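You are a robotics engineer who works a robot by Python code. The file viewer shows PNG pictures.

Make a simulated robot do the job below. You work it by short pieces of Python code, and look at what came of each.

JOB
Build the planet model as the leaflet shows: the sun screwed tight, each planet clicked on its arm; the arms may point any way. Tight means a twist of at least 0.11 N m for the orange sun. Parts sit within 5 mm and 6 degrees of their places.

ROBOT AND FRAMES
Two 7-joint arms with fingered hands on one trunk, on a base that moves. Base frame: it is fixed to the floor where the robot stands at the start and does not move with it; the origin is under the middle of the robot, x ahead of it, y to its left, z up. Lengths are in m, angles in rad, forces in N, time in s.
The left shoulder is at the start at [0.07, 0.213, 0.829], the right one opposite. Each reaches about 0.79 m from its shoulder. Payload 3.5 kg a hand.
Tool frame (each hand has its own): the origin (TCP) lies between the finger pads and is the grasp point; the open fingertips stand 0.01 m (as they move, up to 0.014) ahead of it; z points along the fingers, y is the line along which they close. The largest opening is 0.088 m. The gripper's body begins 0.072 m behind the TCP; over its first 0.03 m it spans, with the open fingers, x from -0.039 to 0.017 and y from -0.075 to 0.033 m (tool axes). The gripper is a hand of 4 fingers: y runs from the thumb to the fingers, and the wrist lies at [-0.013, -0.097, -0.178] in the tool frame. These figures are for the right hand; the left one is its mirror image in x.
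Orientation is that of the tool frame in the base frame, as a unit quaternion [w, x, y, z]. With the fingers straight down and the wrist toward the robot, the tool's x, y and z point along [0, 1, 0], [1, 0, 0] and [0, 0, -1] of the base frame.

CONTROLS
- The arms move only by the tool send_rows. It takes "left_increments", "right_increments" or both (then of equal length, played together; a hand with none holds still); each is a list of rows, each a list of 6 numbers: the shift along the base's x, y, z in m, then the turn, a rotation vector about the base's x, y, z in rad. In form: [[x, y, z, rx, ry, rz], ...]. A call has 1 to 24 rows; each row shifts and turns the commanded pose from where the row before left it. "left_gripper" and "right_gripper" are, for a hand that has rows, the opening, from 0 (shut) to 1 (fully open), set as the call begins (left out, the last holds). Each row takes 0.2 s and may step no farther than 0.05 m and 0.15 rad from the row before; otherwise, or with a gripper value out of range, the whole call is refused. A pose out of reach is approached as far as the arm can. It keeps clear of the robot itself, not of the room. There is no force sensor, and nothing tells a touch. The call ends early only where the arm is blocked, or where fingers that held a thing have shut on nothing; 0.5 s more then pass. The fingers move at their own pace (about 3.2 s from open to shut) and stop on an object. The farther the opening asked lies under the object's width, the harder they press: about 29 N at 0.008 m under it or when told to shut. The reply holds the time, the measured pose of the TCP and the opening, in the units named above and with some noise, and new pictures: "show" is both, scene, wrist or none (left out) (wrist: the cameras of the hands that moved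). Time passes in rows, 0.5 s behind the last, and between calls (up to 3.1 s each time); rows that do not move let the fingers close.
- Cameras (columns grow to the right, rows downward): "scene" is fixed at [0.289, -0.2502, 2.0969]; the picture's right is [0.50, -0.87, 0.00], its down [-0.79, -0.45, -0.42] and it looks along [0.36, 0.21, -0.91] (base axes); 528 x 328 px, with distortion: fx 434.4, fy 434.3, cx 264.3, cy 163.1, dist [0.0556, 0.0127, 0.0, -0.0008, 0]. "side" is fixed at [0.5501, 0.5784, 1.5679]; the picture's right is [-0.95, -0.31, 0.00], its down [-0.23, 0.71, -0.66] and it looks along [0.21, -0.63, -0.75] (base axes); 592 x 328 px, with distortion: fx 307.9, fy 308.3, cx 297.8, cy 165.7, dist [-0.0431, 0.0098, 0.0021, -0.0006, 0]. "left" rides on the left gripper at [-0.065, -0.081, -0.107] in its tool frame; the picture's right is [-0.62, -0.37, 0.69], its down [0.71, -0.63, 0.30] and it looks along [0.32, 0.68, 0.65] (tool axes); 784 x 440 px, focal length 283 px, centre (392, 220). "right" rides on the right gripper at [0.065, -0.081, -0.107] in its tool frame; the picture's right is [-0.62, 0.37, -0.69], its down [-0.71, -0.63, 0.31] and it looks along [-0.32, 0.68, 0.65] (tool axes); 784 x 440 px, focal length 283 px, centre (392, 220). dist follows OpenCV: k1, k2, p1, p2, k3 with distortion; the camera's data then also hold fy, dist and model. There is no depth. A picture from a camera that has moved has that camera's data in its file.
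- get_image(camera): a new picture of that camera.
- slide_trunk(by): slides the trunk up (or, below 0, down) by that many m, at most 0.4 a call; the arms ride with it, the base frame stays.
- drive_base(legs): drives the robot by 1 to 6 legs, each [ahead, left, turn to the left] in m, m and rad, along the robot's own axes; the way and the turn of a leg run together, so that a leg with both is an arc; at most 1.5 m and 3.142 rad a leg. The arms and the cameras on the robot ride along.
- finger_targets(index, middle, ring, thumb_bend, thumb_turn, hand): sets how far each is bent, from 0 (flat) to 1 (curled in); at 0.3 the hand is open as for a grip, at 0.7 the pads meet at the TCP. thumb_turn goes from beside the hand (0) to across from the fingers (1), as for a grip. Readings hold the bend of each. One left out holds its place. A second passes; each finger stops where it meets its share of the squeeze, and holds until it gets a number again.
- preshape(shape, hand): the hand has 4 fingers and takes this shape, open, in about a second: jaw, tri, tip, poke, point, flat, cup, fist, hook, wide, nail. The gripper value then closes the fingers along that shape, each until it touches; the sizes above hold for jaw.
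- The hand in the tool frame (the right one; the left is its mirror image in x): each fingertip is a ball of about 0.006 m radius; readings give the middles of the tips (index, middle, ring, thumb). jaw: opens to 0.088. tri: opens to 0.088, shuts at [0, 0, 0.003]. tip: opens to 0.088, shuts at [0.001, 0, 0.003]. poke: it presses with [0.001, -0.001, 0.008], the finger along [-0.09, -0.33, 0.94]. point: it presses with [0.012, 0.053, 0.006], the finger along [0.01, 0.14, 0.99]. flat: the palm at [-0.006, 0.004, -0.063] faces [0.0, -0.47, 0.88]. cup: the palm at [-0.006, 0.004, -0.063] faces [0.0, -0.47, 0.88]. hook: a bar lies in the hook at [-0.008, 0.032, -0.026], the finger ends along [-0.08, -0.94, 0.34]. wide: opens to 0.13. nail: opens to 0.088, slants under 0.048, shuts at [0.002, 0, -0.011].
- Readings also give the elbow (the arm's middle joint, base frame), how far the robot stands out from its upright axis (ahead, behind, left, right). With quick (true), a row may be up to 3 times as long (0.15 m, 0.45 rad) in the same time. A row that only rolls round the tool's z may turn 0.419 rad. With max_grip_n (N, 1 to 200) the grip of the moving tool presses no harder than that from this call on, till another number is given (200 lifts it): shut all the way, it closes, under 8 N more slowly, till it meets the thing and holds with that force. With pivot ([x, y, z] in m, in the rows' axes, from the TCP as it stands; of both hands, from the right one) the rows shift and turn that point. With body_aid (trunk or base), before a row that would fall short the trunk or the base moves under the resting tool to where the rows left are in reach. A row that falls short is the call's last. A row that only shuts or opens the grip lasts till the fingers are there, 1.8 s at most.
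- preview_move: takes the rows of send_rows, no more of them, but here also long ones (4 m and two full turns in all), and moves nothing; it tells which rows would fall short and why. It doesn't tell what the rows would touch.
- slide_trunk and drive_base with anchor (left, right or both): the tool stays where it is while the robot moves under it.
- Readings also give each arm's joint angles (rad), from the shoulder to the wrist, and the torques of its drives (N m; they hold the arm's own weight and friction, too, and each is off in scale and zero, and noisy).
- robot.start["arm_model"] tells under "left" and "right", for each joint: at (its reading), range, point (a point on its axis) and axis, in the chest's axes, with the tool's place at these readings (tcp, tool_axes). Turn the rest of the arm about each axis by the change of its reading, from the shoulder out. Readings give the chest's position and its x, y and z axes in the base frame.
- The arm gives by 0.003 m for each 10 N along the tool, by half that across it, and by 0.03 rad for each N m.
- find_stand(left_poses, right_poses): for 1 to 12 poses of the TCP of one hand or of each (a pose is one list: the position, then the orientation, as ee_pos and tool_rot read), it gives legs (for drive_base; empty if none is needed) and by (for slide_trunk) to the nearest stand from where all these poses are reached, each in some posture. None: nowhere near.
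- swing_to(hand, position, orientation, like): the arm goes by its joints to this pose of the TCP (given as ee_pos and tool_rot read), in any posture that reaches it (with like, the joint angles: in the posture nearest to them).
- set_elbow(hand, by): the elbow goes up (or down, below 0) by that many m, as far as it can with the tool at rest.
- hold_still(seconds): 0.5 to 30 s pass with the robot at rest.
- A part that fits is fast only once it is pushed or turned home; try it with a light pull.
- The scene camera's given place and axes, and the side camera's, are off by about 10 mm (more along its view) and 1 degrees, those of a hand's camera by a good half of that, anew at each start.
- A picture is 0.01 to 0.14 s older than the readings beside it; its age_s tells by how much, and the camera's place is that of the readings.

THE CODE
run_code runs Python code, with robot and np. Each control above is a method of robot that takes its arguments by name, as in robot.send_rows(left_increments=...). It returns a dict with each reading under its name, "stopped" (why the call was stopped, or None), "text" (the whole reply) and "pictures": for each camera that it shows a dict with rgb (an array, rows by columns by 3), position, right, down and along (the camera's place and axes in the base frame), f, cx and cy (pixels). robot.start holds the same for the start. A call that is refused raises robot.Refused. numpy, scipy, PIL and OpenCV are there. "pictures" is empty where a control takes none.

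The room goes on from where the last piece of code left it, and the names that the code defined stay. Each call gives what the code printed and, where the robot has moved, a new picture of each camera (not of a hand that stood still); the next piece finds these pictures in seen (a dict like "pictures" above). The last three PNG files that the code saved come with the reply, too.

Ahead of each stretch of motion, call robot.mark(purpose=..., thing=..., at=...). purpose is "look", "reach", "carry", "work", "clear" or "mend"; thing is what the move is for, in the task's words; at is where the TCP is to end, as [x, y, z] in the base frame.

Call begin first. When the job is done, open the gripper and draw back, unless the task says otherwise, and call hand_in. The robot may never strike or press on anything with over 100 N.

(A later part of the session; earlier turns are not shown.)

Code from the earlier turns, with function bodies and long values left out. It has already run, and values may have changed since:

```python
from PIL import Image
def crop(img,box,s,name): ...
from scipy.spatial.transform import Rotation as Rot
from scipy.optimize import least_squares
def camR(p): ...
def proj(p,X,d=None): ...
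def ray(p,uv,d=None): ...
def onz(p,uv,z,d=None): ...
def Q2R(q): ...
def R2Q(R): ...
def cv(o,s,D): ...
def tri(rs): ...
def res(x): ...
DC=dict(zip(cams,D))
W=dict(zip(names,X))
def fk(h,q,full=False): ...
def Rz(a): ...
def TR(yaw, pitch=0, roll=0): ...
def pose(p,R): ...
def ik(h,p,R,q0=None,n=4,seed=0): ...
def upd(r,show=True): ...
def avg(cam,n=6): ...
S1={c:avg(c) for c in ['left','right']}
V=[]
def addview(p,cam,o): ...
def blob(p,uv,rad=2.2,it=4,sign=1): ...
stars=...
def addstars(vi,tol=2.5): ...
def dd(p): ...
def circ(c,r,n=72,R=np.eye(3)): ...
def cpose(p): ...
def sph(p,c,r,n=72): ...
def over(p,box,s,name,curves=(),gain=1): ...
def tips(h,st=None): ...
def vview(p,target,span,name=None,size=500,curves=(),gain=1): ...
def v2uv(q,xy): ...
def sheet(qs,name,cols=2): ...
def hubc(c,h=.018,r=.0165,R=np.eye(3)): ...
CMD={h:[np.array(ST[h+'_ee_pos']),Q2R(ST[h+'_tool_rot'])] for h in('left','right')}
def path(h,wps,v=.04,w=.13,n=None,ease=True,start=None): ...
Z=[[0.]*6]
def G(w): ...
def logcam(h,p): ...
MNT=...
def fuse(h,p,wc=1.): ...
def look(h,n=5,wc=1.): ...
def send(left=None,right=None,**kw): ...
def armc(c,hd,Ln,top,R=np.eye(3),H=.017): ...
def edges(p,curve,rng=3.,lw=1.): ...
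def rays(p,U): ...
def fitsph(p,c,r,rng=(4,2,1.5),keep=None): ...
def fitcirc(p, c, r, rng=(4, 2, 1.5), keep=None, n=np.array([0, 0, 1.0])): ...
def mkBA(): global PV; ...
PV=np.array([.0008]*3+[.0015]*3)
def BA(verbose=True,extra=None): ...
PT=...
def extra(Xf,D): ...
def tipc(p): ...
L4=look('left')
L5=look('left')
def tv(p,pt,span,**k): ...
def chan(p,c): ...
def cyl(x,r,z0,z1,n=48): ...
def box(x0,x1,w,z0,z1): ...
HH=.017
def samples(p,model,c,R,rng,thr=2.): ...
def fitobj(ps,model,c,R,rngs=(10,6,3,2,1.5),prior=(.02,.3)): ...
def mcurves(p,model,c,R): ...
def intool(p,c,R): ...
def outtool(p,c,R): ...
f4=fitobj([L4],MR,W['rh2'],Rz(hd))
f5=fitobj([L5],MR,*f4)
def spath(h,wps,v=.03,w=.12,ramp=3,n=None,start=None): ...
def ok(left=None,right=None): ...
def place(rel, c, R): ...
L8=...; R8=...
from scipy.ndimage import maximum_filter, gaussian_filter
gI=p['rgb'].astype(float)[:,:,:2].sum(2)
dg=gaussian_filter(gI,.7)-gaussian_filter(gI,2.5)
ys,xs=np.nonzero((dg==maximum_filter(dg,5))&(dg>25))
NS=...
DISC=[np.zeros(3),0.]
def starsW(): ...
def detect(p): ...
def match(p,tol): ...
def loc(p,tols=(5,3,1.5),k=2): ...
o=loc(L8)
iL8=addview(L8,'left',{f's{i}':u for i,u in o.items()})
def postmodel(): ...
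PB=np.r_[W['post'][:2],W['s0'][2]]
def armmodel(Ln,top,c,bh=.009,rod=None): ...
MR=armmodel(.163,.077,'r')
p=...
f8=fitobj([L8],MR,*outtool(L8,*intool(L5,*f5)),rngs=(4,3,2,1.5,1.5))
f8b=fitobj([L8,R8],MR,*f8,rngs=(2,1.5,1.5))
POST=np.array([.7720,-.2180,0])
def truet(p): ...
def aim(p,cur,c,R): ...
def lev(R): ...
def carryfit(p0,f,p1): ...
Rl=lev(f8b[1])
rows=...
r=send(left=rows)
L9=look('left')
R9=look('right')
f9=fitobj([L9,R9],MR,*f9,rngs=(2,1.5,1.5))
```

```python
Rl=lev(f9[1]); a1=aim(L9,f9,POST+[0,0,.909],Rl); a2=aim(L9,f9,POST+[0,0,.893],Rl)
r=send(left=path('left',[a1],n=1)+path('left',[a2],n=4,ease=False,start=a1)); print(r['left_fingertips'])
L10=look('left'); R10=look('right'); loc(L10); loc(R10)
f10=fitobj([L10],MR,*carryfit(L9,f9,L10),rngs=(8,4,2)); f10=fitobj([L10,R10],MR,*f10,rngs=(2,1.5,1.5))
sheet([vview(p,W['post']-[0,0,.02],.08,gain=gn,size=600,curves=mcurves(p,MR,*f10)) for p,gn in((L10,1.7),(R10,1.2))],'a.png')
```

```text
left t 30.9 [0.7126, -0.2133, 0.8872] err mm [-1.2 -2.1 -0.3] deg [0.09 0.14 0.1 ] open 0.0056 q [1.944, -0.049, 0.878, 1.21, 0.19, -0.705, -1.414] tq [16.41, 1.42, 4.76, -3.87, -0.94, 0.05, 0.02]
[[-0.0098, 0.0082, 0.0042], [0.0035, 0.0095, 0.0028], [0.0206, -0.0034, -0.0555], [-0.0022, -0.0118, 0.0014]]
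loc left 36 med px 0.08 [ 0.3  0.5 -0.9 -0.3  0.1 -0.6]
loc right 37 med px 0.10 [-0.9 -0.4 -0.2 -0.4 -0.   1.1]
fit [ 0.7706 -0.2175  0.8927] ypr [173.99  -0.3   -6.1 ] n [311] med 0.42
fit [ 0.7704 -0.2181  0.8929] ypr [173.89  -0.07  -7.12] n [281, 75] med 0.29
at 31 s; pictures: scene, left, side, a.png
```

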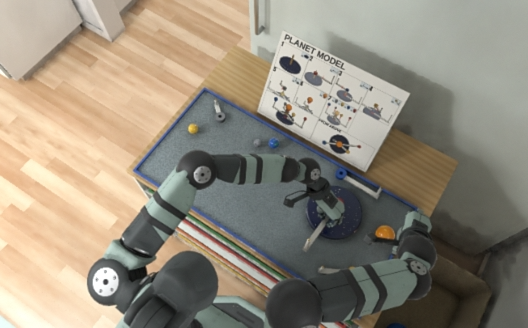

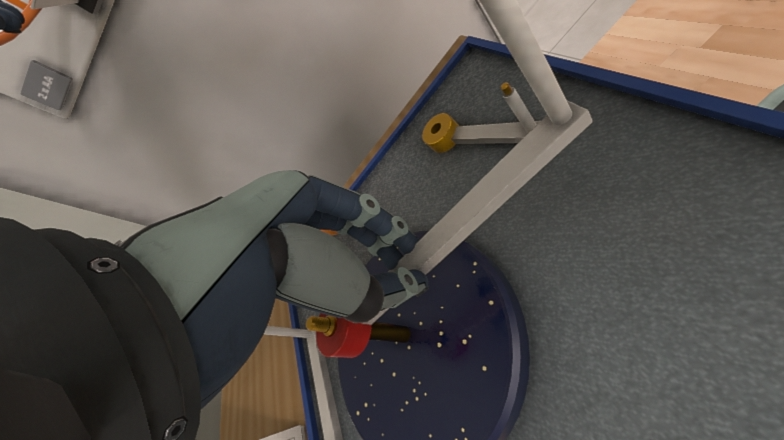

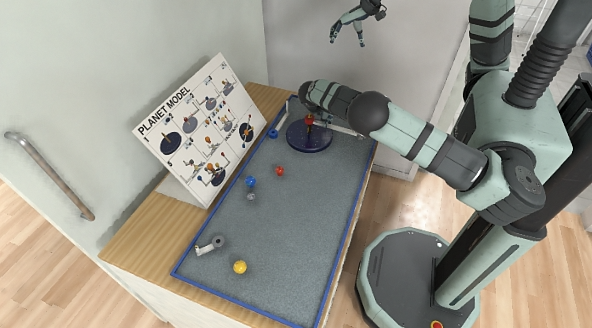

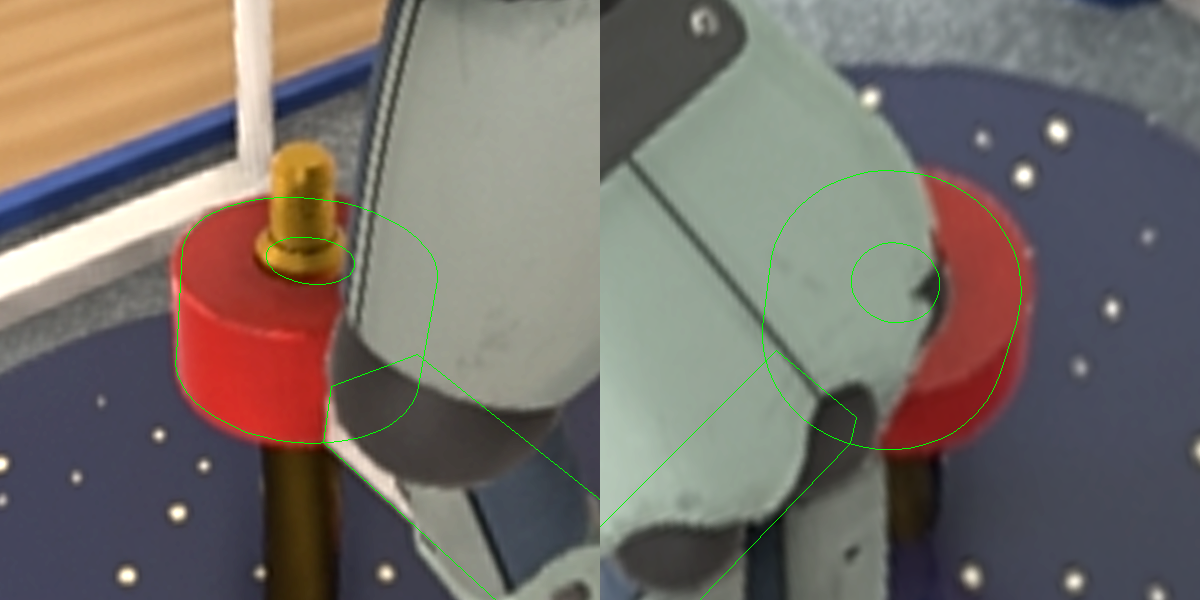

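```python
r=send(left=spath('left',[(CMD['left'][0]+[.0003,0,-.0515],None)],v=.011,ramp=2)); print(r['left_fingertips'])
L11=look('left'); R11=look('right'); loc(L11); loc(R11)
f11=fitobj([L11,R11],MR[:2],POST+[0,0,.8415],lev(f10[1]),rngs=(3,2,1.5),prior=(.01,.01))
sheet([vview(p,W['post']-[0,0,.05],.13,gain=gn,size=600,curves=mcurves(p,MR,*f11)) for p,gn in((L11,1.7),(R11,1.2))],'a.png')
```

```text
left t 32.6 [0.7132, -0.2124, 0.8367] err mm [-0.9 -1.2  0.7] deg [0.09 0.26 0.1 ] open 0.0057 q [1.84, -0.079, 0.824, 1.164, 0.148, -0.653, -1.452] tq [16.17, 1.19, 4.59, -4.49, -0.96, 0.24, 0.01]
[[-0.0102, 0.0092, 0.0034], [0.0035, 0.0095, 0.0028], [0.0206, -0.0034, -0.0555], [-0.0022, -0.0118, 0.0014]]
loc left 26 med px 0.08 [ 0.4  0.4 -0.6  0.6 -0.  -0.2]
loc right 39 med px 0.12 [-0.8 -0.  -0.5 -0.3 -0.1  2.2]
fit [ 0.7728 -0.2193  0.841 ] ypr [173.2   -0.19  -7.2 ] n [187, 88] med 0.21
at 33 s; pictures: scene, left, side, a.png
```

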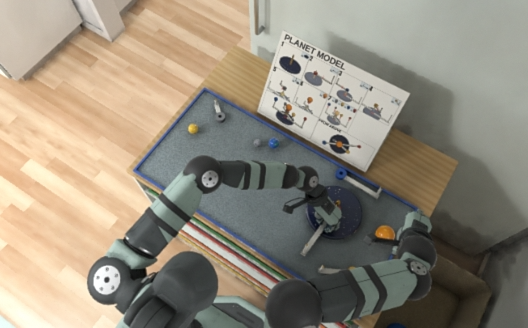

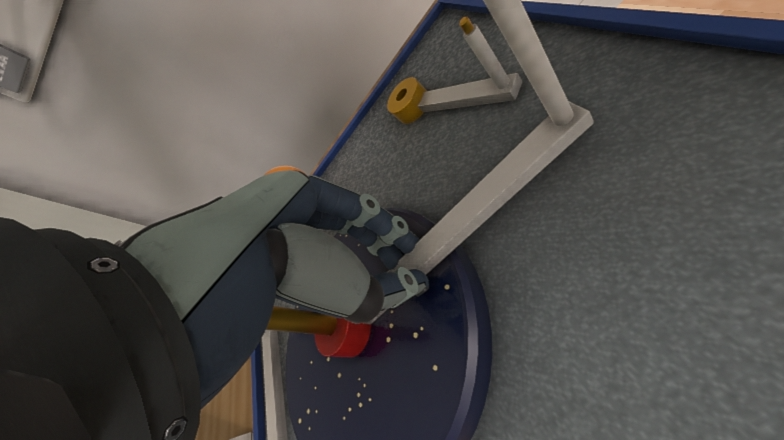

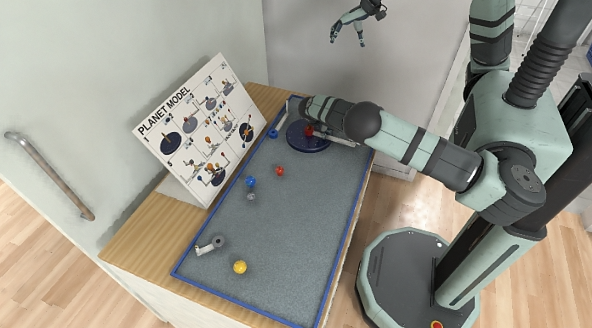

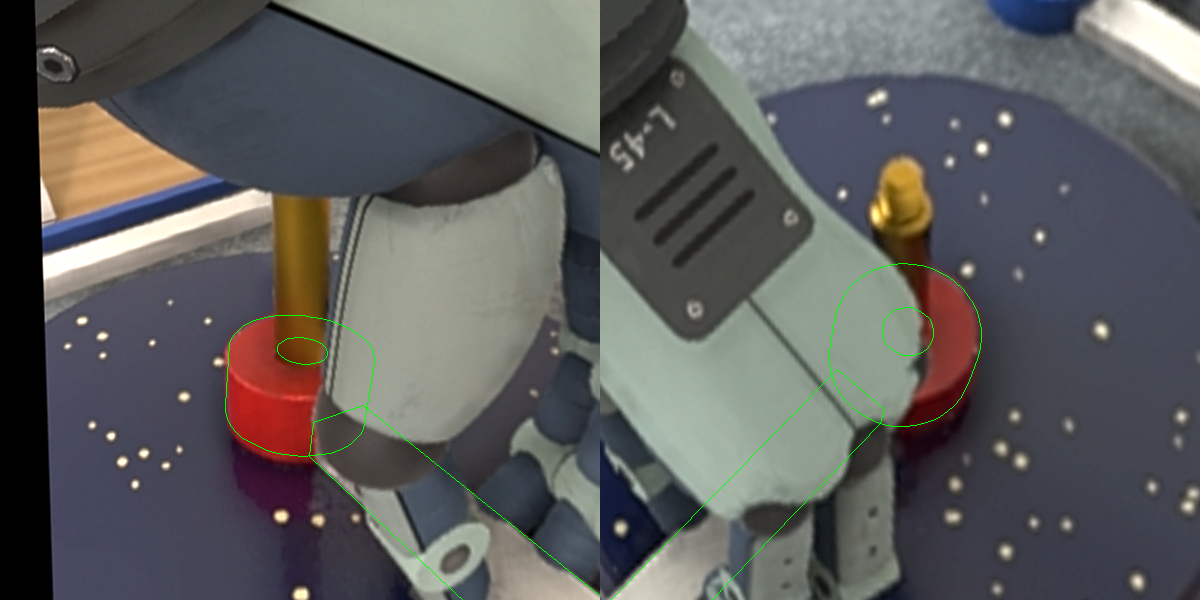

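```python
robot.mark(purpose='clear',thing='red arm',at=[.76,-.03,.97])
r=send(left=Z,lg=G(.028))
rows=spath('left',[(CMD['left'][0]+[0,0,.035],None),([.718,-.17,.945],TR(-96)),([.76,-.03,.97],TR(-100))],v=.04,ramp=2)
if ok(rows): r=send(left=rows)
hb=np.degrees(np.arctan2(*(W['bpin']-W['bh'])[[1,0]])); gb=W['bh']+Rz(hb)@[.049,0,0]; print(hb,gb,np.linalg.norm((W['bpin']-W['bh'])[:2]))
robot.mark(purpose='reach',thing='blue arm',at=[gb[0],gb[1],.816])
r=upd(robot.preshape(shape='tri',hand='right'),False); print(r['right_fingertips'])
Rb=TR(hb+90,5)
rows=spath('right',[([.85,-.27,.98],TR(-3,4)),([gb[0]-.003,gb[1],.89],Rb),([gb[0]-.001,gb[1],.845],Rb)],v=.035)
print(len(rows))
if ok(right=rows):
    r=send(right=rows,rg=G(.026)); print(r['right_fingertips'],r['right_elbow'])
    R12=look('right'); L12=look('left'); loc(R12); loc(L12)
    MB=armmodel(.128,.06,'b',.01)
    fb=fitobj([R12,L12],MB,W['bh'],Rz(hb),rngs=(5,3,2,1.5))
    over(R12,(150,100,520,420),3,'a.png',mcurves(R12,MB,*fb)+tipc(R12),1.2)
```

```text
left t 34.0 [0.7155, -0.2123, 0.8365] err mm [ 1.4 -1.1  0.5] deg [0.2  0.14 0.21] open 0.0302 q [1.84, -0.079, 0.824, 1.164, 0.148, -0.654, -1.452] tq [16.42, 0.94, 4.47, -3.46, -0.9, 0.02, 0.04]
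left t 36.8 [0.7601, -0.031, 0.9729] err mm [ 0.1 -1.   2.9] deg [-0.33  0.14  0.24] open 0.0299 q [2.159, 0.293, 0.702, 1.26, 0.145, -1.047, -1.648] tq [15.57, -1.14, 4.37, -4.28, -0.83, -0.12, 0.0]
-93.58292723163844 [ 0.8929 -0.2295  0.8234] 0.1283486515277441
[[0.0072, 0.0497, 0.0017], [-0.0068, 0.0499, 0.0031], [-0.021, -0.0064, -0.0414], [0.0004, -0.0502, 0.0012]]
13
right t 41.4 [0.8902, -0.2284, 0.8457] err mm [-1.7  1.1  0.7] deg [-0.32 -0.13 -0.05] open 0.0243 q [1.986, -0.271, -0.243, 1.098, -0.175, -0.333, 0.407] tq [22.38, 0.66, -0.92, -5.78, 0.39, 0.56, 0.02]
[[0.0071, 0.0186, 0.0034], [-0.0075, 0.0188, 0.0032], [-0.0218, -0.0059, -0.0458], [0.0001, -0.0196, 0.0037]] [0.5549, -0.2311, 1.1904]
loc right 6 med px 0.08 [-1.1 -1.   0.4 -0.1  0.1  0.4]
loc left 25 med px 0.09 [-0.3  1.2 -1.2  0.2  0.   0.4]
fit [ 0.895  -0.1805  0.8258] ypr [-93.52   0.94  -0.2 ] n [242, 43] med 0.22
at 41 s; pictures: scene, right, left, side, a.png
```

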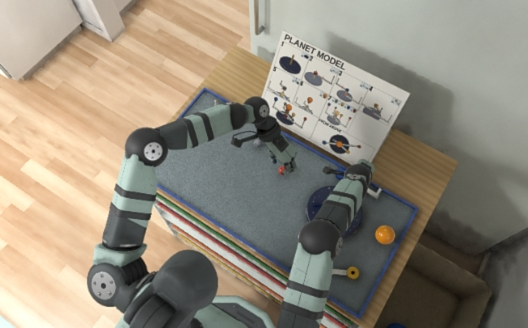

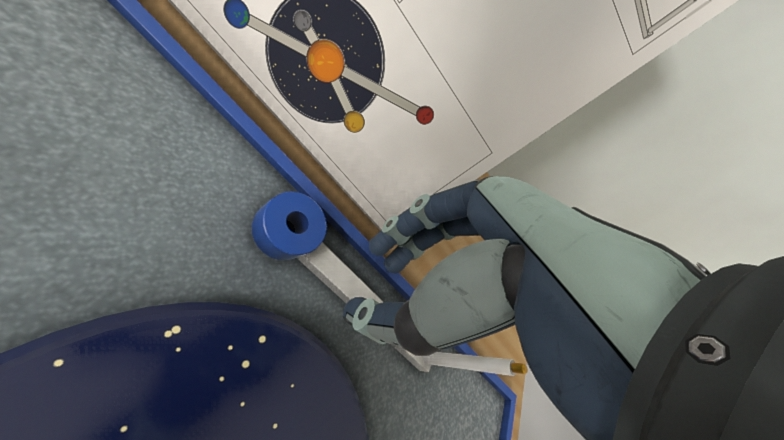

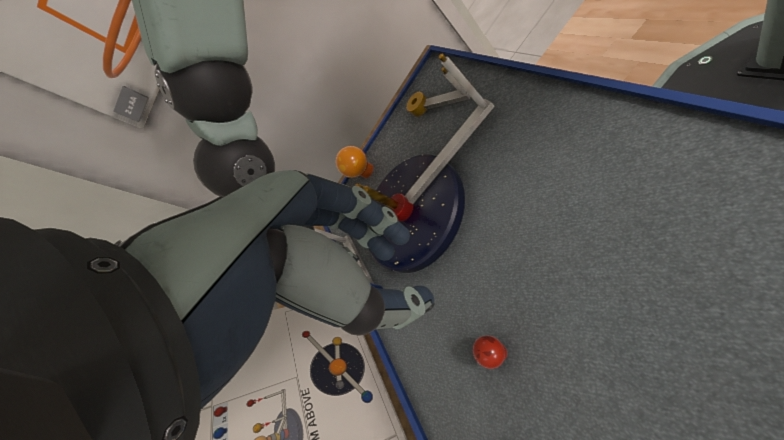

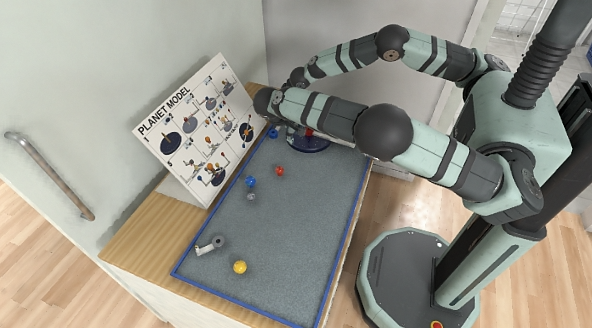

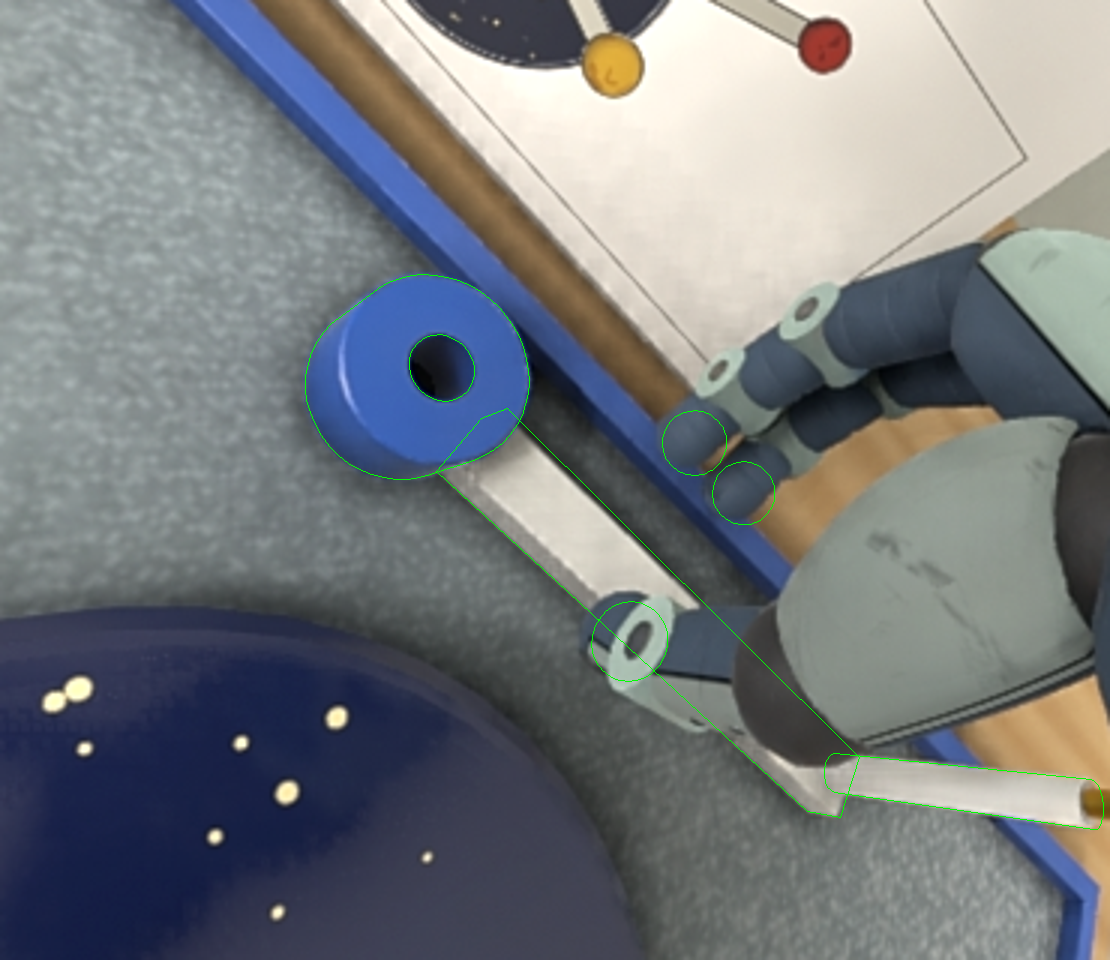

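```python
for uv,z in[((336.7,222.3),.811),((350,217),.811),((150+400/3,100+255/3),.8065),((150+420/3,100+243/3),.811)]: print(onz(R12,uv,z,dd(R12)))
for bh in(.008,.009,.01):
    fb=fitobj([R12],armmodel(.128,.058,'b',bh),W['bh'],Rz(hb),rngs=(3,2,1.5))
T,Rt=truet(R12); print(T,T+R12['tips']@Rt.T)
sheet([vview(R12,gb-[0,0,.01],.1,size=700,gain=1.2),vview(R12,W['bpin'],.03,size=700)],'a.png')
```

```text
[ 0.9204 -0.2018  0.811 ]
[ 0.9304 -0.2072  0.811 ]
[ 0.9172 -0.1639  0.8065]
[ 0.9195 -0.1648  0.811 ]
fit [ 0.8949 -0.1804  0.8262] ypr [-93.51   0.81  -0.42] n [254] med 0.17
fit [ 0.895  -0.1805  0.826 ] ypr [-93.49   0.97  -0.3 ] n [256] med 0.19
fit [ 0.8949 -0.1804  0.8263] ypr [-93.46   0.92  -0.38] n [233] med 0.15
[ 0.8915 -0.2274  0.8445] [[ 0.9102 -0.2215  0.8395]
 [ 0.9095 -0.2361  0.8397]
 [ 0.8882 -0.2488  0.8907]
 [ 0.8717 -0.2261  0.8425]]
at 41 s; pictures: a.png
```

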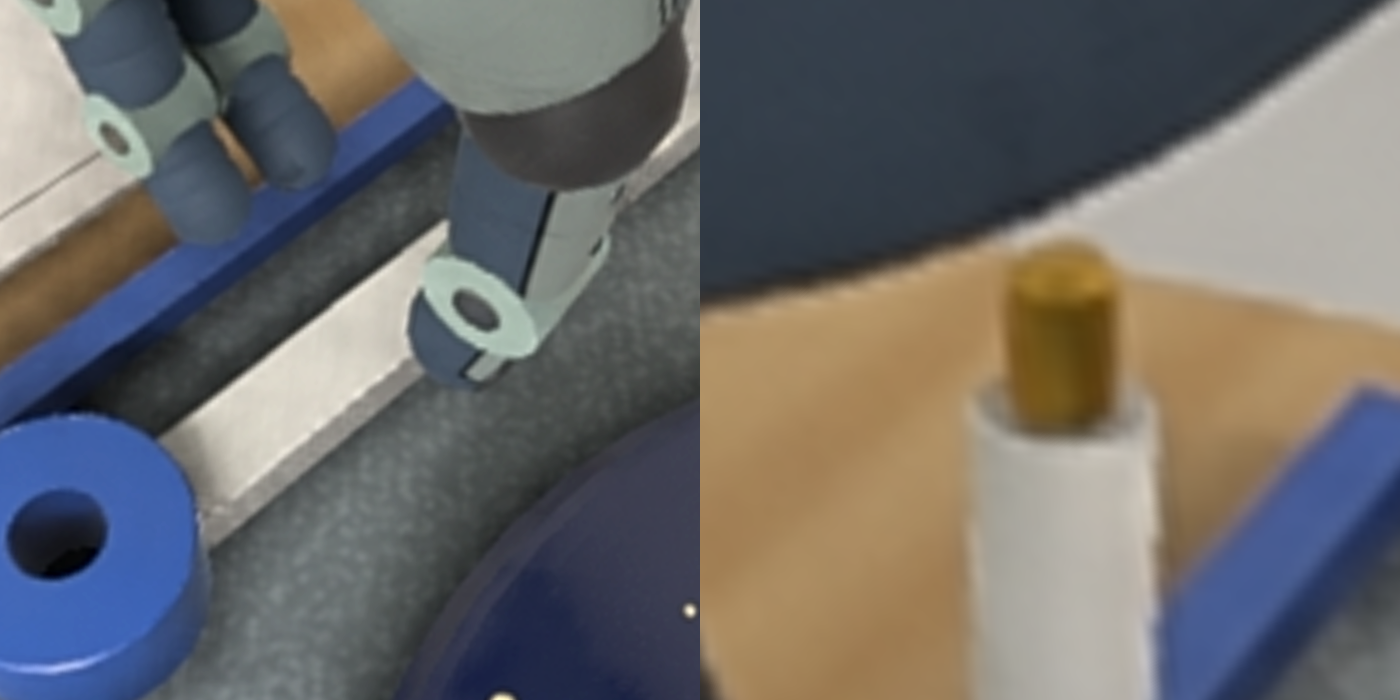

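```python
r=send(right=spath('right',[(CMD['right'][0]+[-.0008,-.0015,-.028],None)],v=.01,ramp=2)); print(r['right_fingertips'])
r=send(right=Z,rg=0,max_grip_n=20); print(r['right_fingertips'])
R13=look('right'); loc(R13); MB=armmodel(.128,.057,'b',.009)
f13=fitobj([R13],MB,*fb,rngs=(5,3,2,1.5))
robot.mark(purpose='carry',thing='blue arm',at=[.746,-.26,.85])
r=send(right=path('right',[(CMD['right'][0]+[0,0,.012],None)],v=.006,ease=False)); print(r['right_fingertips'])
R14=look('right'); loc(R14)
f14=fitobj([R14],MB,*carryfit(R13,f13,R14))
for p,f in((R13,f13),(R14,f14)): print(intool(p,*f)[0],intool(p,f[0]+f[1]@[.049,0,-.008],f[1])[0])
sheet([tv(p,[0,0,0],.14,size=600,curves=mcurves(p,MB,*f)) for p,f in((R13,f13),(R14,f14))],'a.png')
```

```text
right t 42.7 [0.8894, -0.2315, 0.8201] err mm [-1.7 -0.5  3.1] deg [-0.42 -0.36 -0.13] open 0.0248 q [1.93, -0.267, -0.246, 1.086, -0.157, -0.288, 0.401] tq [18.27, 1.16, -0.82, -4.95, 0.29, 0.06, -0.01]
[[0.0071, 0.0186, 0.0034], [-0.008, 0.017, 0.0026], [-0.0218, -0.0059, -0.0458], [0.0001, -0.0196, 0.0037]]
right t 44.4 [0.8891, -0.2299, 0.82] err mm [-2.   1.1  3. ] deg [-0.09 -0.37  0.02] open 0.0066 q [1.929, -0.262, -0.244, 1.08, -0.162, -0.288, 0.401] tq [18.11, 1.19, -0.97, -3.95, 0.34, -0.53, -0.06]
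[[0.0039, 0.01, 0.0037], [-0.0075, 0.0092, 0.0027], [-0.0208, -0.006, -0.0501], [-0.0013, -0.011, 0.002]]
loc right 5 med px 0.08 [ 0.2 -1.   0.3 -0.2  0.2  0.4]
fit [ 0.8917 -0.1807  0.8253] ypr [-92.22   0.75  -0.32] n [283] med 0.26
right t 45.4 [0.8898, -0.2307, 0.8287] err mm [-1.3  0.3 -0.3] deg [ 0.   -0.13  0.01] open 0.0044 q [1.953, -0.262, -0.241, 1.093, -0.168, -0.305, 0.401] tq [22.53, 1.15, -1.09, -6.45, 0.37, 0.42, 0.0]
[[0.0038, 0.0056, 0.0035], [-0.0089, 0.0066, 0.0025], [-0.0214, -0.0055, -0.0535], [-0.0011, -0.009, 0.0016]]
loc right 7 med px 0.11 [-0.5 -0.9 -0.  -0.3  0.2  0.6]
fit [ 0.8893 -0.1819  0.827 ] ypr [-91.19   1.12   6.72] n [244] med 0.40
[ 0.0494 -0.0016 -0.0062] [0.0005 0.0002 0.0024]
[ 0.0487 -0.0035  0.0023] [-0.0001  0.0002  0.011 ]
at 45 s; pictures: scene, right, side, a.png
```

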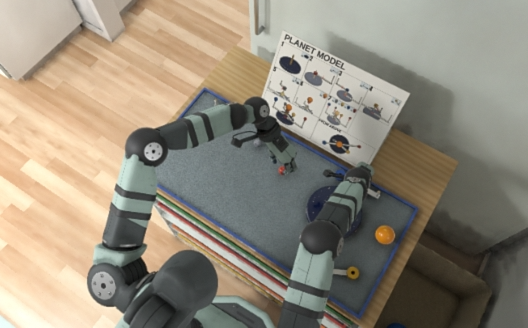

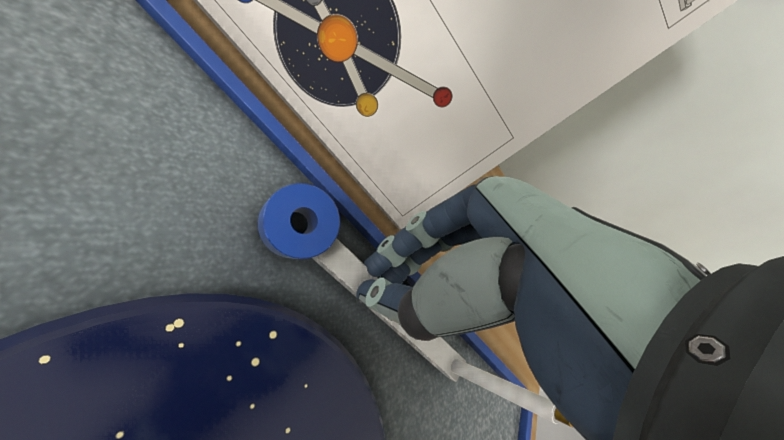

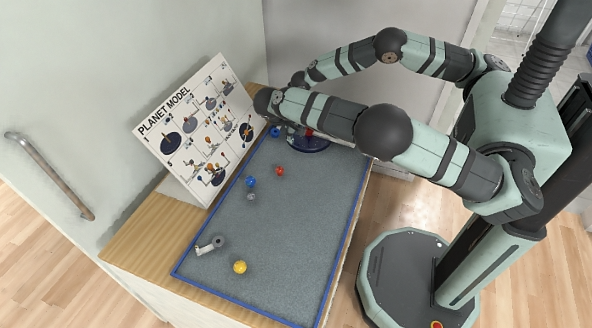

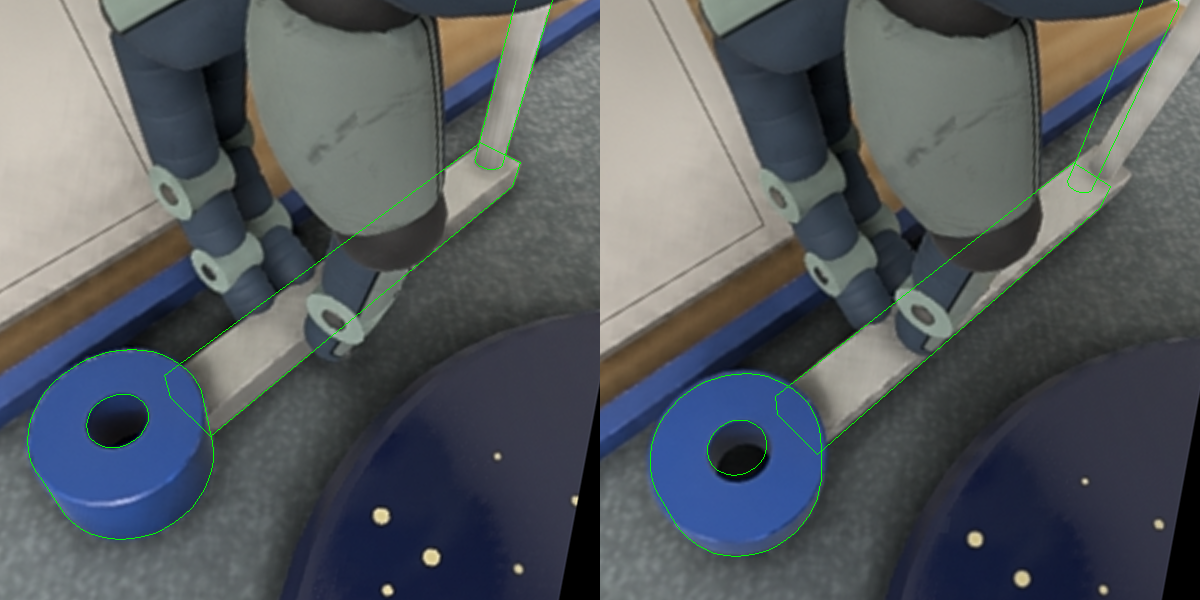

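```python
robot.mark(purpose='mend',thing='blue arm',at=[.889,-.23,.816])
r=send(right=path('right',[(CMD['right'][0]+[-.0015,0,-.003],TR(-2,-1.5))],n=3,ease=False)+Z,rg=G(.024)); print(r['right_fingertips'])
R15=look('right'); loc(R15)
f15=fitobj([R15],MB,*f13)
print(intool(R15,*f15)[0],intool(R15,f15[0]+f15[1]@[.049,0,-.008],f15[1])[0])
sheet([tv(R15,[0,0,0],.14,size=700,curves=mcurves(R15,MB,*f15))],'a.png')
```

```text
right t 46.5 [0.8873, -0.2325, 0.8274] err mm [-2.3 -1.5  1.4] deg [-0.38  0.13 -0.11] open 0.0248 q [1.997, -0.274, -0.199, 1.236, -0.103, -0.099, 0.347] tq [21.79, 1.39, -1.13, -5.69, 0.34, 0.56, 0.01]
[[0.0086, 0.0174, 0.0037], [-0.0083, 0.0181, 0.0033], [-0.0214, -0.0056, -0.046], [-0.0001, -0.0189, 0.0021]]
loc right 7 med px 0.13 [-1.1 -0.2  0.1 -0.4  0.1  0.3]
fit [ 0.8867 -0.1825  0.8246] ypr [-87.85   0.61  -0.33] n [267] med 0.24
[ 0.0489 -0.0031  0.0021] [0.0002 0.0002 0.011 ]
at 47 s; pictures: scene, right, side, a.png
```

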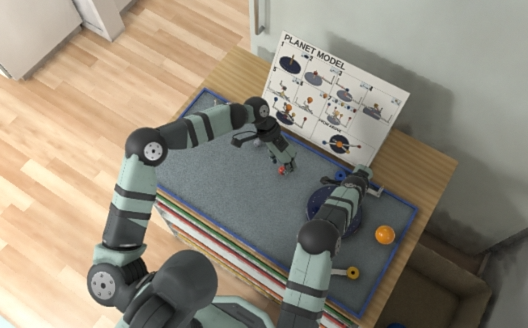

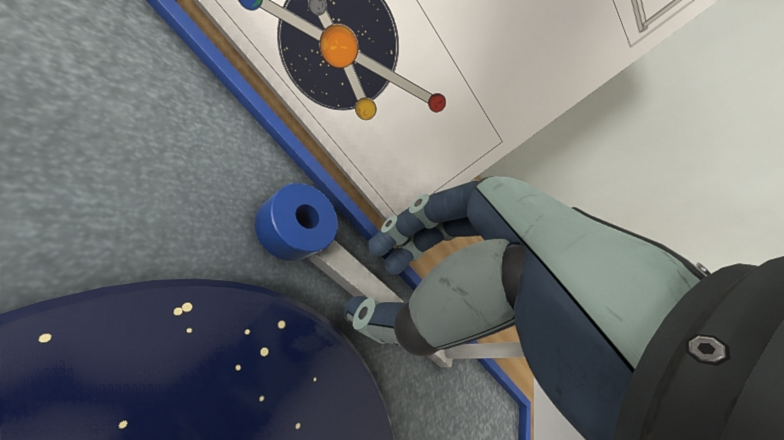

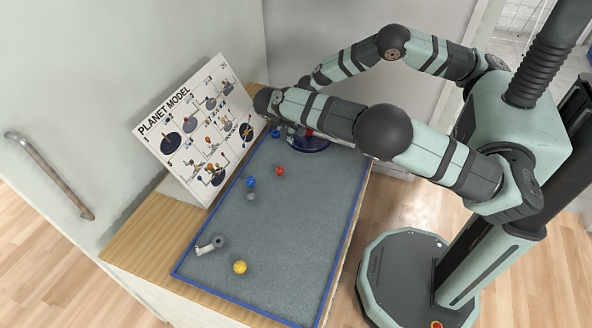

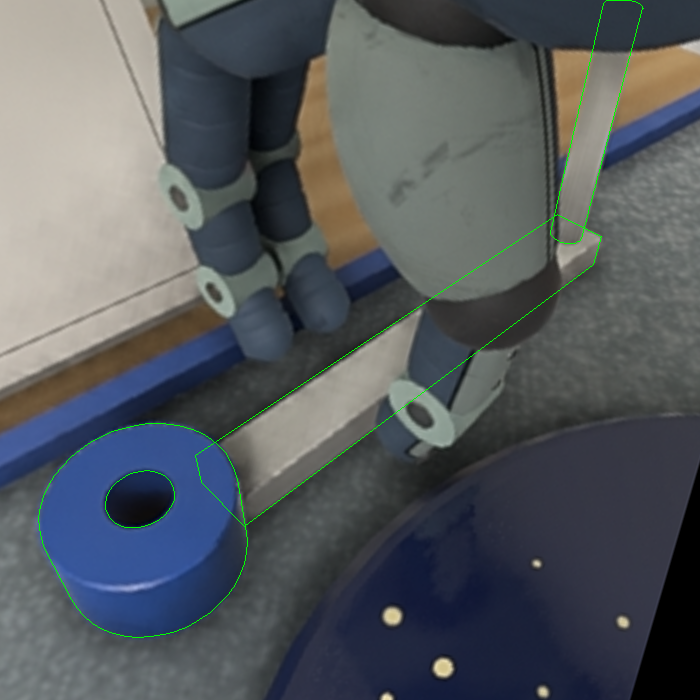

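```python
r=send(right=path('right',[(CMD['right'][0]+[.0005,0,-.0115],TR(2,-1.5))],n=3,ease=False),rg=G(.02)); print(r['right_fingertips'])
r=send(right=Z,rg=0,max_grip_n=12); print(r['right_fingertips'])
R16=look('right'); loc(R16)
f16=fitobj([R16],MB,*f15,rngs=(5,3,2,1.5))
robot.mark(purpose='carry',thing='blue arm',at=[.746,-.26,.85])
r=send(right=path('right',[(CMD['right'][0]+[0,0,.009],None)],n=2,ease=False)); print(r['right_fingertips'])
R17=look('right'); loc(R17)
f17=fitobj([R17],MB,*carryfit(R16,f16,R17))
def intool(p,c,R):
    T,Rt=truet(p); return Rt.T@(c-T),Rt.T@R
def outtool(p,c,R):
    T,Rt=truet(p); return T+Rt@c,Rt@R
for p,f in((R13,f13),(R16,f16),(R17,f17)): print(intool(p,*f)[0],intool(p,f[0]+f[1]@[.049,0,-.008],f[1])[0])
sheet([tv(p,[0,0,0],.14,size=600,curves=mcurves(p,MB,*f)) for p,f in((R16,f16),(R17,f17))],'a.png')
```

```text
right t 47.6 [0.8871, -0.2325, 0.8166] err mm [-3.  -1.5  2.1] deg [-0.26 -0.37 -0.06] open 0.0188 q [1.979, -0.204, -0.119, 1.227, -0.08, -0.072, 0.202] tq [19.46, 1.17, -0.47, -4.91, 0.22, 0.38, -0.02]
[[0.0073, 0.0135, 0.0033], [-0.0083, 0.0122, 0.0016], [-0.021, -0.0057, -0.0487], [0.0008, -0.0114, 0.0009]]
right t 48.3 [0.8871, -0.2327, 0.8166] err mm [-3.  -1.7  2.1] deg [-0.27 -0.21  0.1 ] open 0.0161 q [1.977, -0.204, -0.119, 1.223, -0.082, -0.075, 0.202] tq [19.73, 1.09, -0.52, -5.09, 0.31, 0.48, -0.02]
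[[0.007, 0.0121, 0.0027], [-0.0077, 0.0104, 0.0021], [-0.0209, -0.0045, -0.0535], [0.0008, -0.0114, 0.0009]]
loc right 6 med px 0.12 [-0.2 -0.8 -0.5 -0.   0.2  0.2]
fit [ 0.8868 -0.1825  0.825 ] ypr [-88.14   0.83  -0.16] n [264] med 0.20
right t 49.1 [0.8864, -0.2314, 0.8241] err mm [-3.7 -0.4  0.6] deg [-0.27 -0.21  0.1 ] open 0.0152 q [1.998, -0.206, -0.117, 1.237, -0.084, -0.082, 0.204] tq [21.08, 1.15, -0.57, -6.35, 0.25, 0.51, 0.02]
[[0.007, 0.0121, 0.0027], [-0.0065, 0.0119, 0.003], [-0.0205, -0.004, -0.0549], [0.0005, -0.0102, 0.0007]]
loc right 6 med px 0.10 [-1.  -0.5  0.2 -0.3  0.2  0.4]
fit [ 0.8873 -0.182   0.8332] ypr [-88.58   2.08  -0.71] n [246] med 0.26
[ 0.0489 -0.0025 -0.0059] [-0.     -0.0007  0.0026]
[ 0.0479  0.0011 -0.0087] [-0.0009  0.0006  0.0002]
[ 0.0478  0.0016 -0.0096] [-0.0008  0.0007  0.0003]
at 49 s; pictures: scene, right, side, a.png
```

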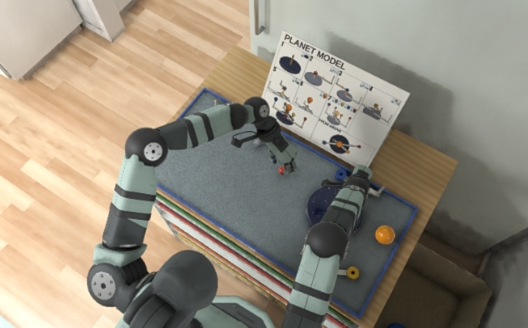

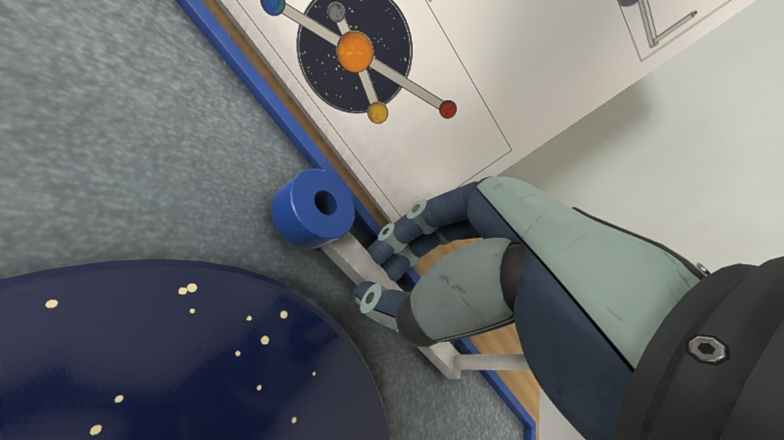

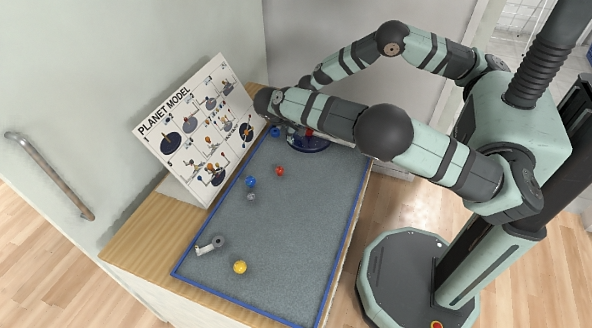

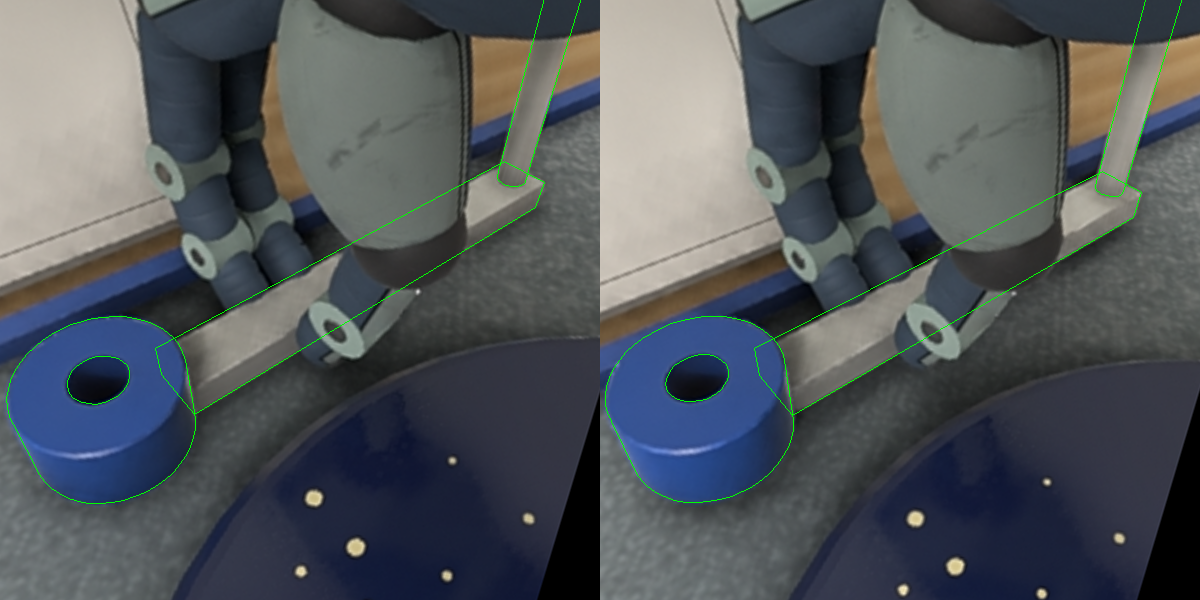

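```python
r=send(right=spath('right',[(CMD['right'][0]+[0,0,.03],None)],v=.012,ramp=2)); print(r['right_fingertips'])
R18=look('right'); loc(R18); f18=fitobj([R18],MB,*carryfit(R17,f17,R18))
a=intool(R18,f18[0]+f18[1]@[.049,0,-.008],f18[1])[0]; e=Rot.from_matrix(f18[1]).as_euler('ZYX',degrees=True); print(a)
if a[2]<.0012 and abs(e[1])<4 and abs(e[2])<3:
    rel=intool(R18,*f18)
    tg=aim(R18,f18,POST+[0,0,.936],Rz(-122))
    rows=spath('right',[([.872,-.233,.912],TR(-3,-1)),([.82,-.245,.932],TR(-16,-1)),tg],v=.026)
    print(len(rows))
    if ok(right=rows):
        r=send(right=rows); print(r['right_fingertips'])
        R19=look('right'); L19=look('left'); loc(R19); loc(L19)
        f19=fitobj([R19],MB,*outtool(R19,*rel))
        sheet([vview(p,W['post']+[0,0,.01],.1,gain=gn,size=600,curves=mcurves(p,postmodel(),POST+[0,0,.8245],np.eye(3))+mcurves(p,MB,*f19)) for p,gn in((R19,1.2),(L19,1.5))],'a.png')
        over(R19,(200,100,600,440),2.5,'b.png',mcurves(R19,MB,*f19))
```

```text
right t 50.3 [0.8878, -0.2314, 0.8551] err mm [-2.3 -0.4  1.6] deg [-0.27 -0.21  0.1 ] open 0.0152 q [2.072, -0.204, -0.112, 1.265, -0.096, -0.124, 0.202] tq [22.31, 1.35, -0.67, -6.15, 0.14, 0.52, -0.01]
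[[0.007, 0.0121, 0.0027], [-0.0065, 0.0119, 0.003], [-0.0205, -0.004, -0.0549], [0.0005, -0.0102, 0.0007]]
loc right 8 med px 0.18 [-1.  -0.3 -0.  -0.2  0.2  0.6]
fit [ 0.8892 -0.182   0.8614] ypr [-89.21   1.25  -0.78] n [283] med 0.22
[-0.001   0.0014  0.0015]
at 50 s; pictures: scene, right, side
```

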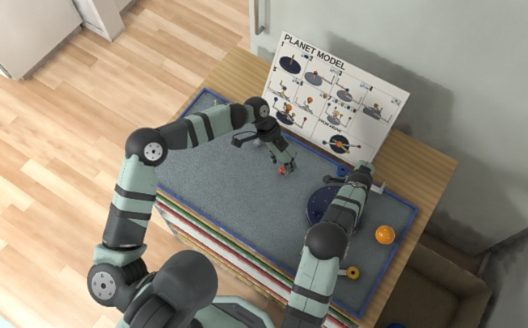

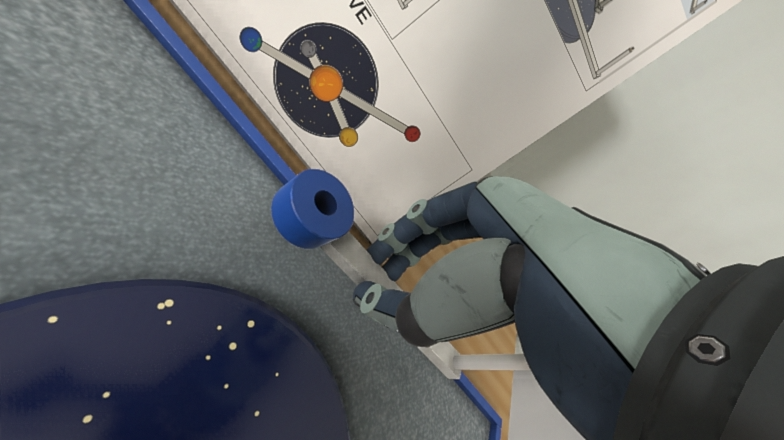

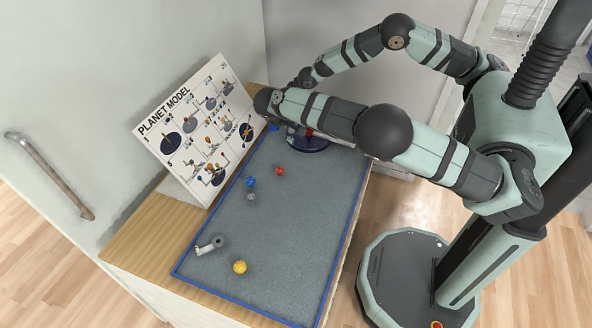

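```python
for p,f in((R16,f16),(R17,f17),(R18,f18)): print(fitcirc(p,f[0],.0058,rng=(2,1.5))[1:])
im=Image.new('RGB',(1400,600))
for i,p in enumerate((R17,R18)): im.paste(Image.fromarray(p['rgb']).crop((260,160,540,400)).resize((700,600),Image.BICUBIC),(700*i,0))
im.save('a.png')
d=np.dstack([R17['rgb'][...,0],R18['rgb'][...,0],R18['rgb'][...,0]]); crop(d,(260,160,540,400),4,'b.png')
```

```text
(array([324.0625, 204.0427]), np.float64(0.005890835518154212), np.float64(0.04343779735962701))
(array([326.0627, 202.7438]), np.float64(0.005859930764007245), np.float64(0.046018253153902886))
(array([326.0431, 202.7421]), np.float64(0.005964389358121653), np.float64(0.04759851128042754))
at 50 s; pictures: a.png, b.png
```

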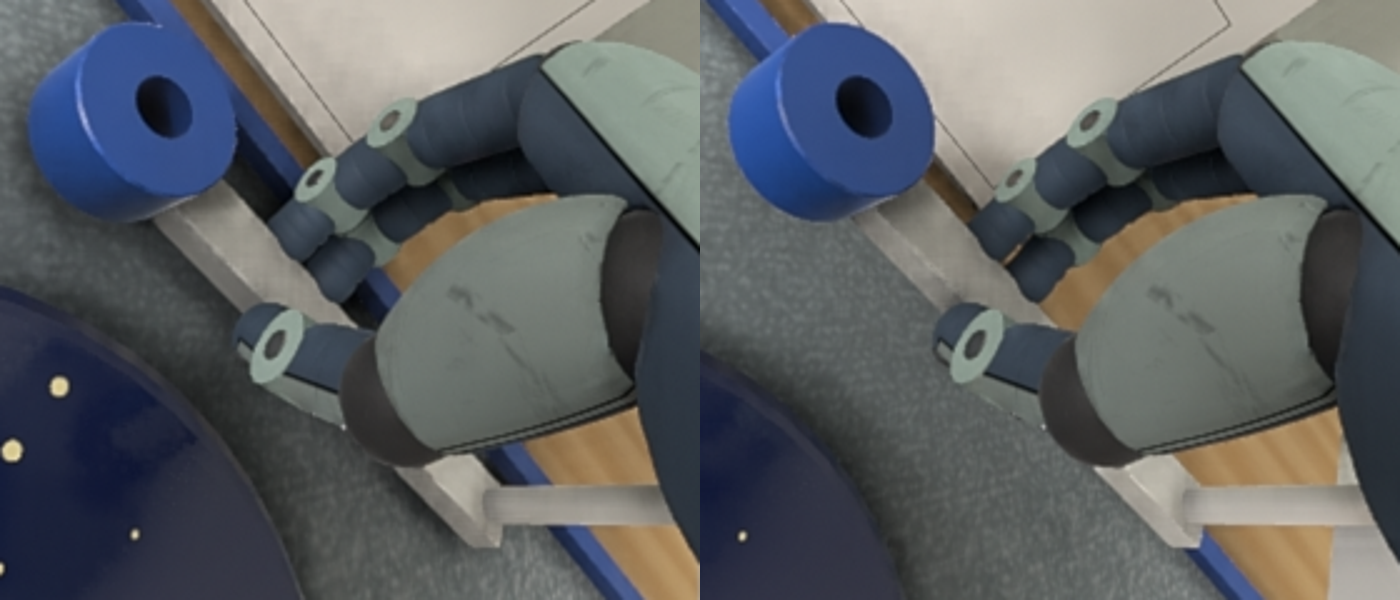

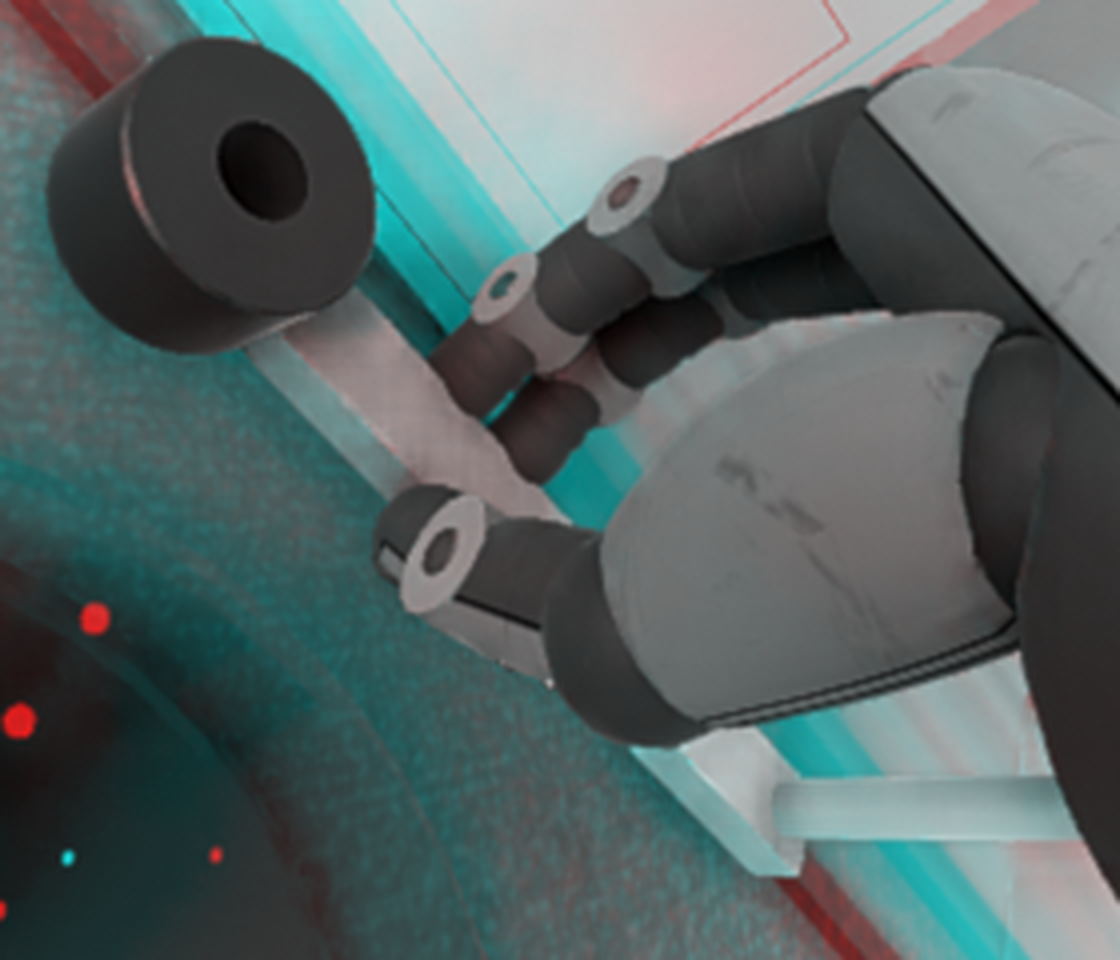

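```python
uv16=fitcirc(R16,f16[0],.0058,rng=(2,1.5))[1]; h16=onz(R16,uv16,.8235,dd(R16)); print(np.linalg.norm(h16-cpose(R16)[0]),[np.linalg.norm(f[0]-cpose(p)[0]) for p,f in((R16,f16),(R17,f17),(R18,f18))])
rel=intool(R18,*f18)
tg=aim(R18,f18,POST+[0,0,.934],Rz(-122))
rows=spath('right',[([.872,-.233,.912],TR(-3,-1)),([.82,-.245,.93],TR(-16,-1)),tg],v=.026)
print(len(rows))
if ok(right=rows):
    r=send(right=rows); print(r['right_fingertips'])
    R19=look('right'); L19=look('left'); loc(R19); loc(L19)
    f19=fitobj([R19],MB,*outtool(R19,*rel),rngs=(4,2,1.5)); print(outtool(R19,*rel)[0],fitcirc(R19,f19[0],.0058,rng=(2,1.5))[1:])
    sheet([vview(p,W['post']+[0,0,.01],.1,gain=gn,size=600,curves=mcurves(p,postmodel(),POST+[0,0,.8245],np.eye(3))+mcurves(p,MB,*f19)) for p,gn in((R19,1.2),(L19,1.5))],'a.png')
    over(R19,(200,100,600,440),2.5,'b.png',mcurves(R19,MB,*f19))
```

```text
0.13182059703366938 [np.float64(0.1298160123791713), np.float64(0.12943568410934927), np.float64(0.13168533782434008)]
10
right t 53.0 [0.7454, -0.2573, 0.9283] err mm [-1.7  1.7  1.2] deg [-0.36  0.07  0.01] open 0.0131 q [2.564, -0.206, 0.276, 1.936, 0.515, -0.112, 0.682] tq [14.82, 2.37, -0.2, -4.77, 0.73, 0.64, 0.04]
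[[0.0081, 0.012, 0.0034], [-0.0081, 0.0121, 0.0036], [-0.0205, -0.004, -0.0549], [0.0, -0.0092, 0.0023]]
loc right 53 med px 0.09 [-1.  -1.  -0.9 -1.2 -0.3  0.5]
loc left 24 med px 0.10 [ 0.2  1.  -0.9 -0.2 -0.1  0.3]
fit [ 0.7712 -0.2145  0.9341] ypr [-120.77   -2.13   -0.88] n [274] med 0.29
[ 0.7726 -0.2159  0.935 ] (array([321.883 , 204.9577]), np.float64(0.00590033527155723), np.float64(0.10427766514541559))
at 53 s; pictures: scene, right, side, a.png, b.png
```

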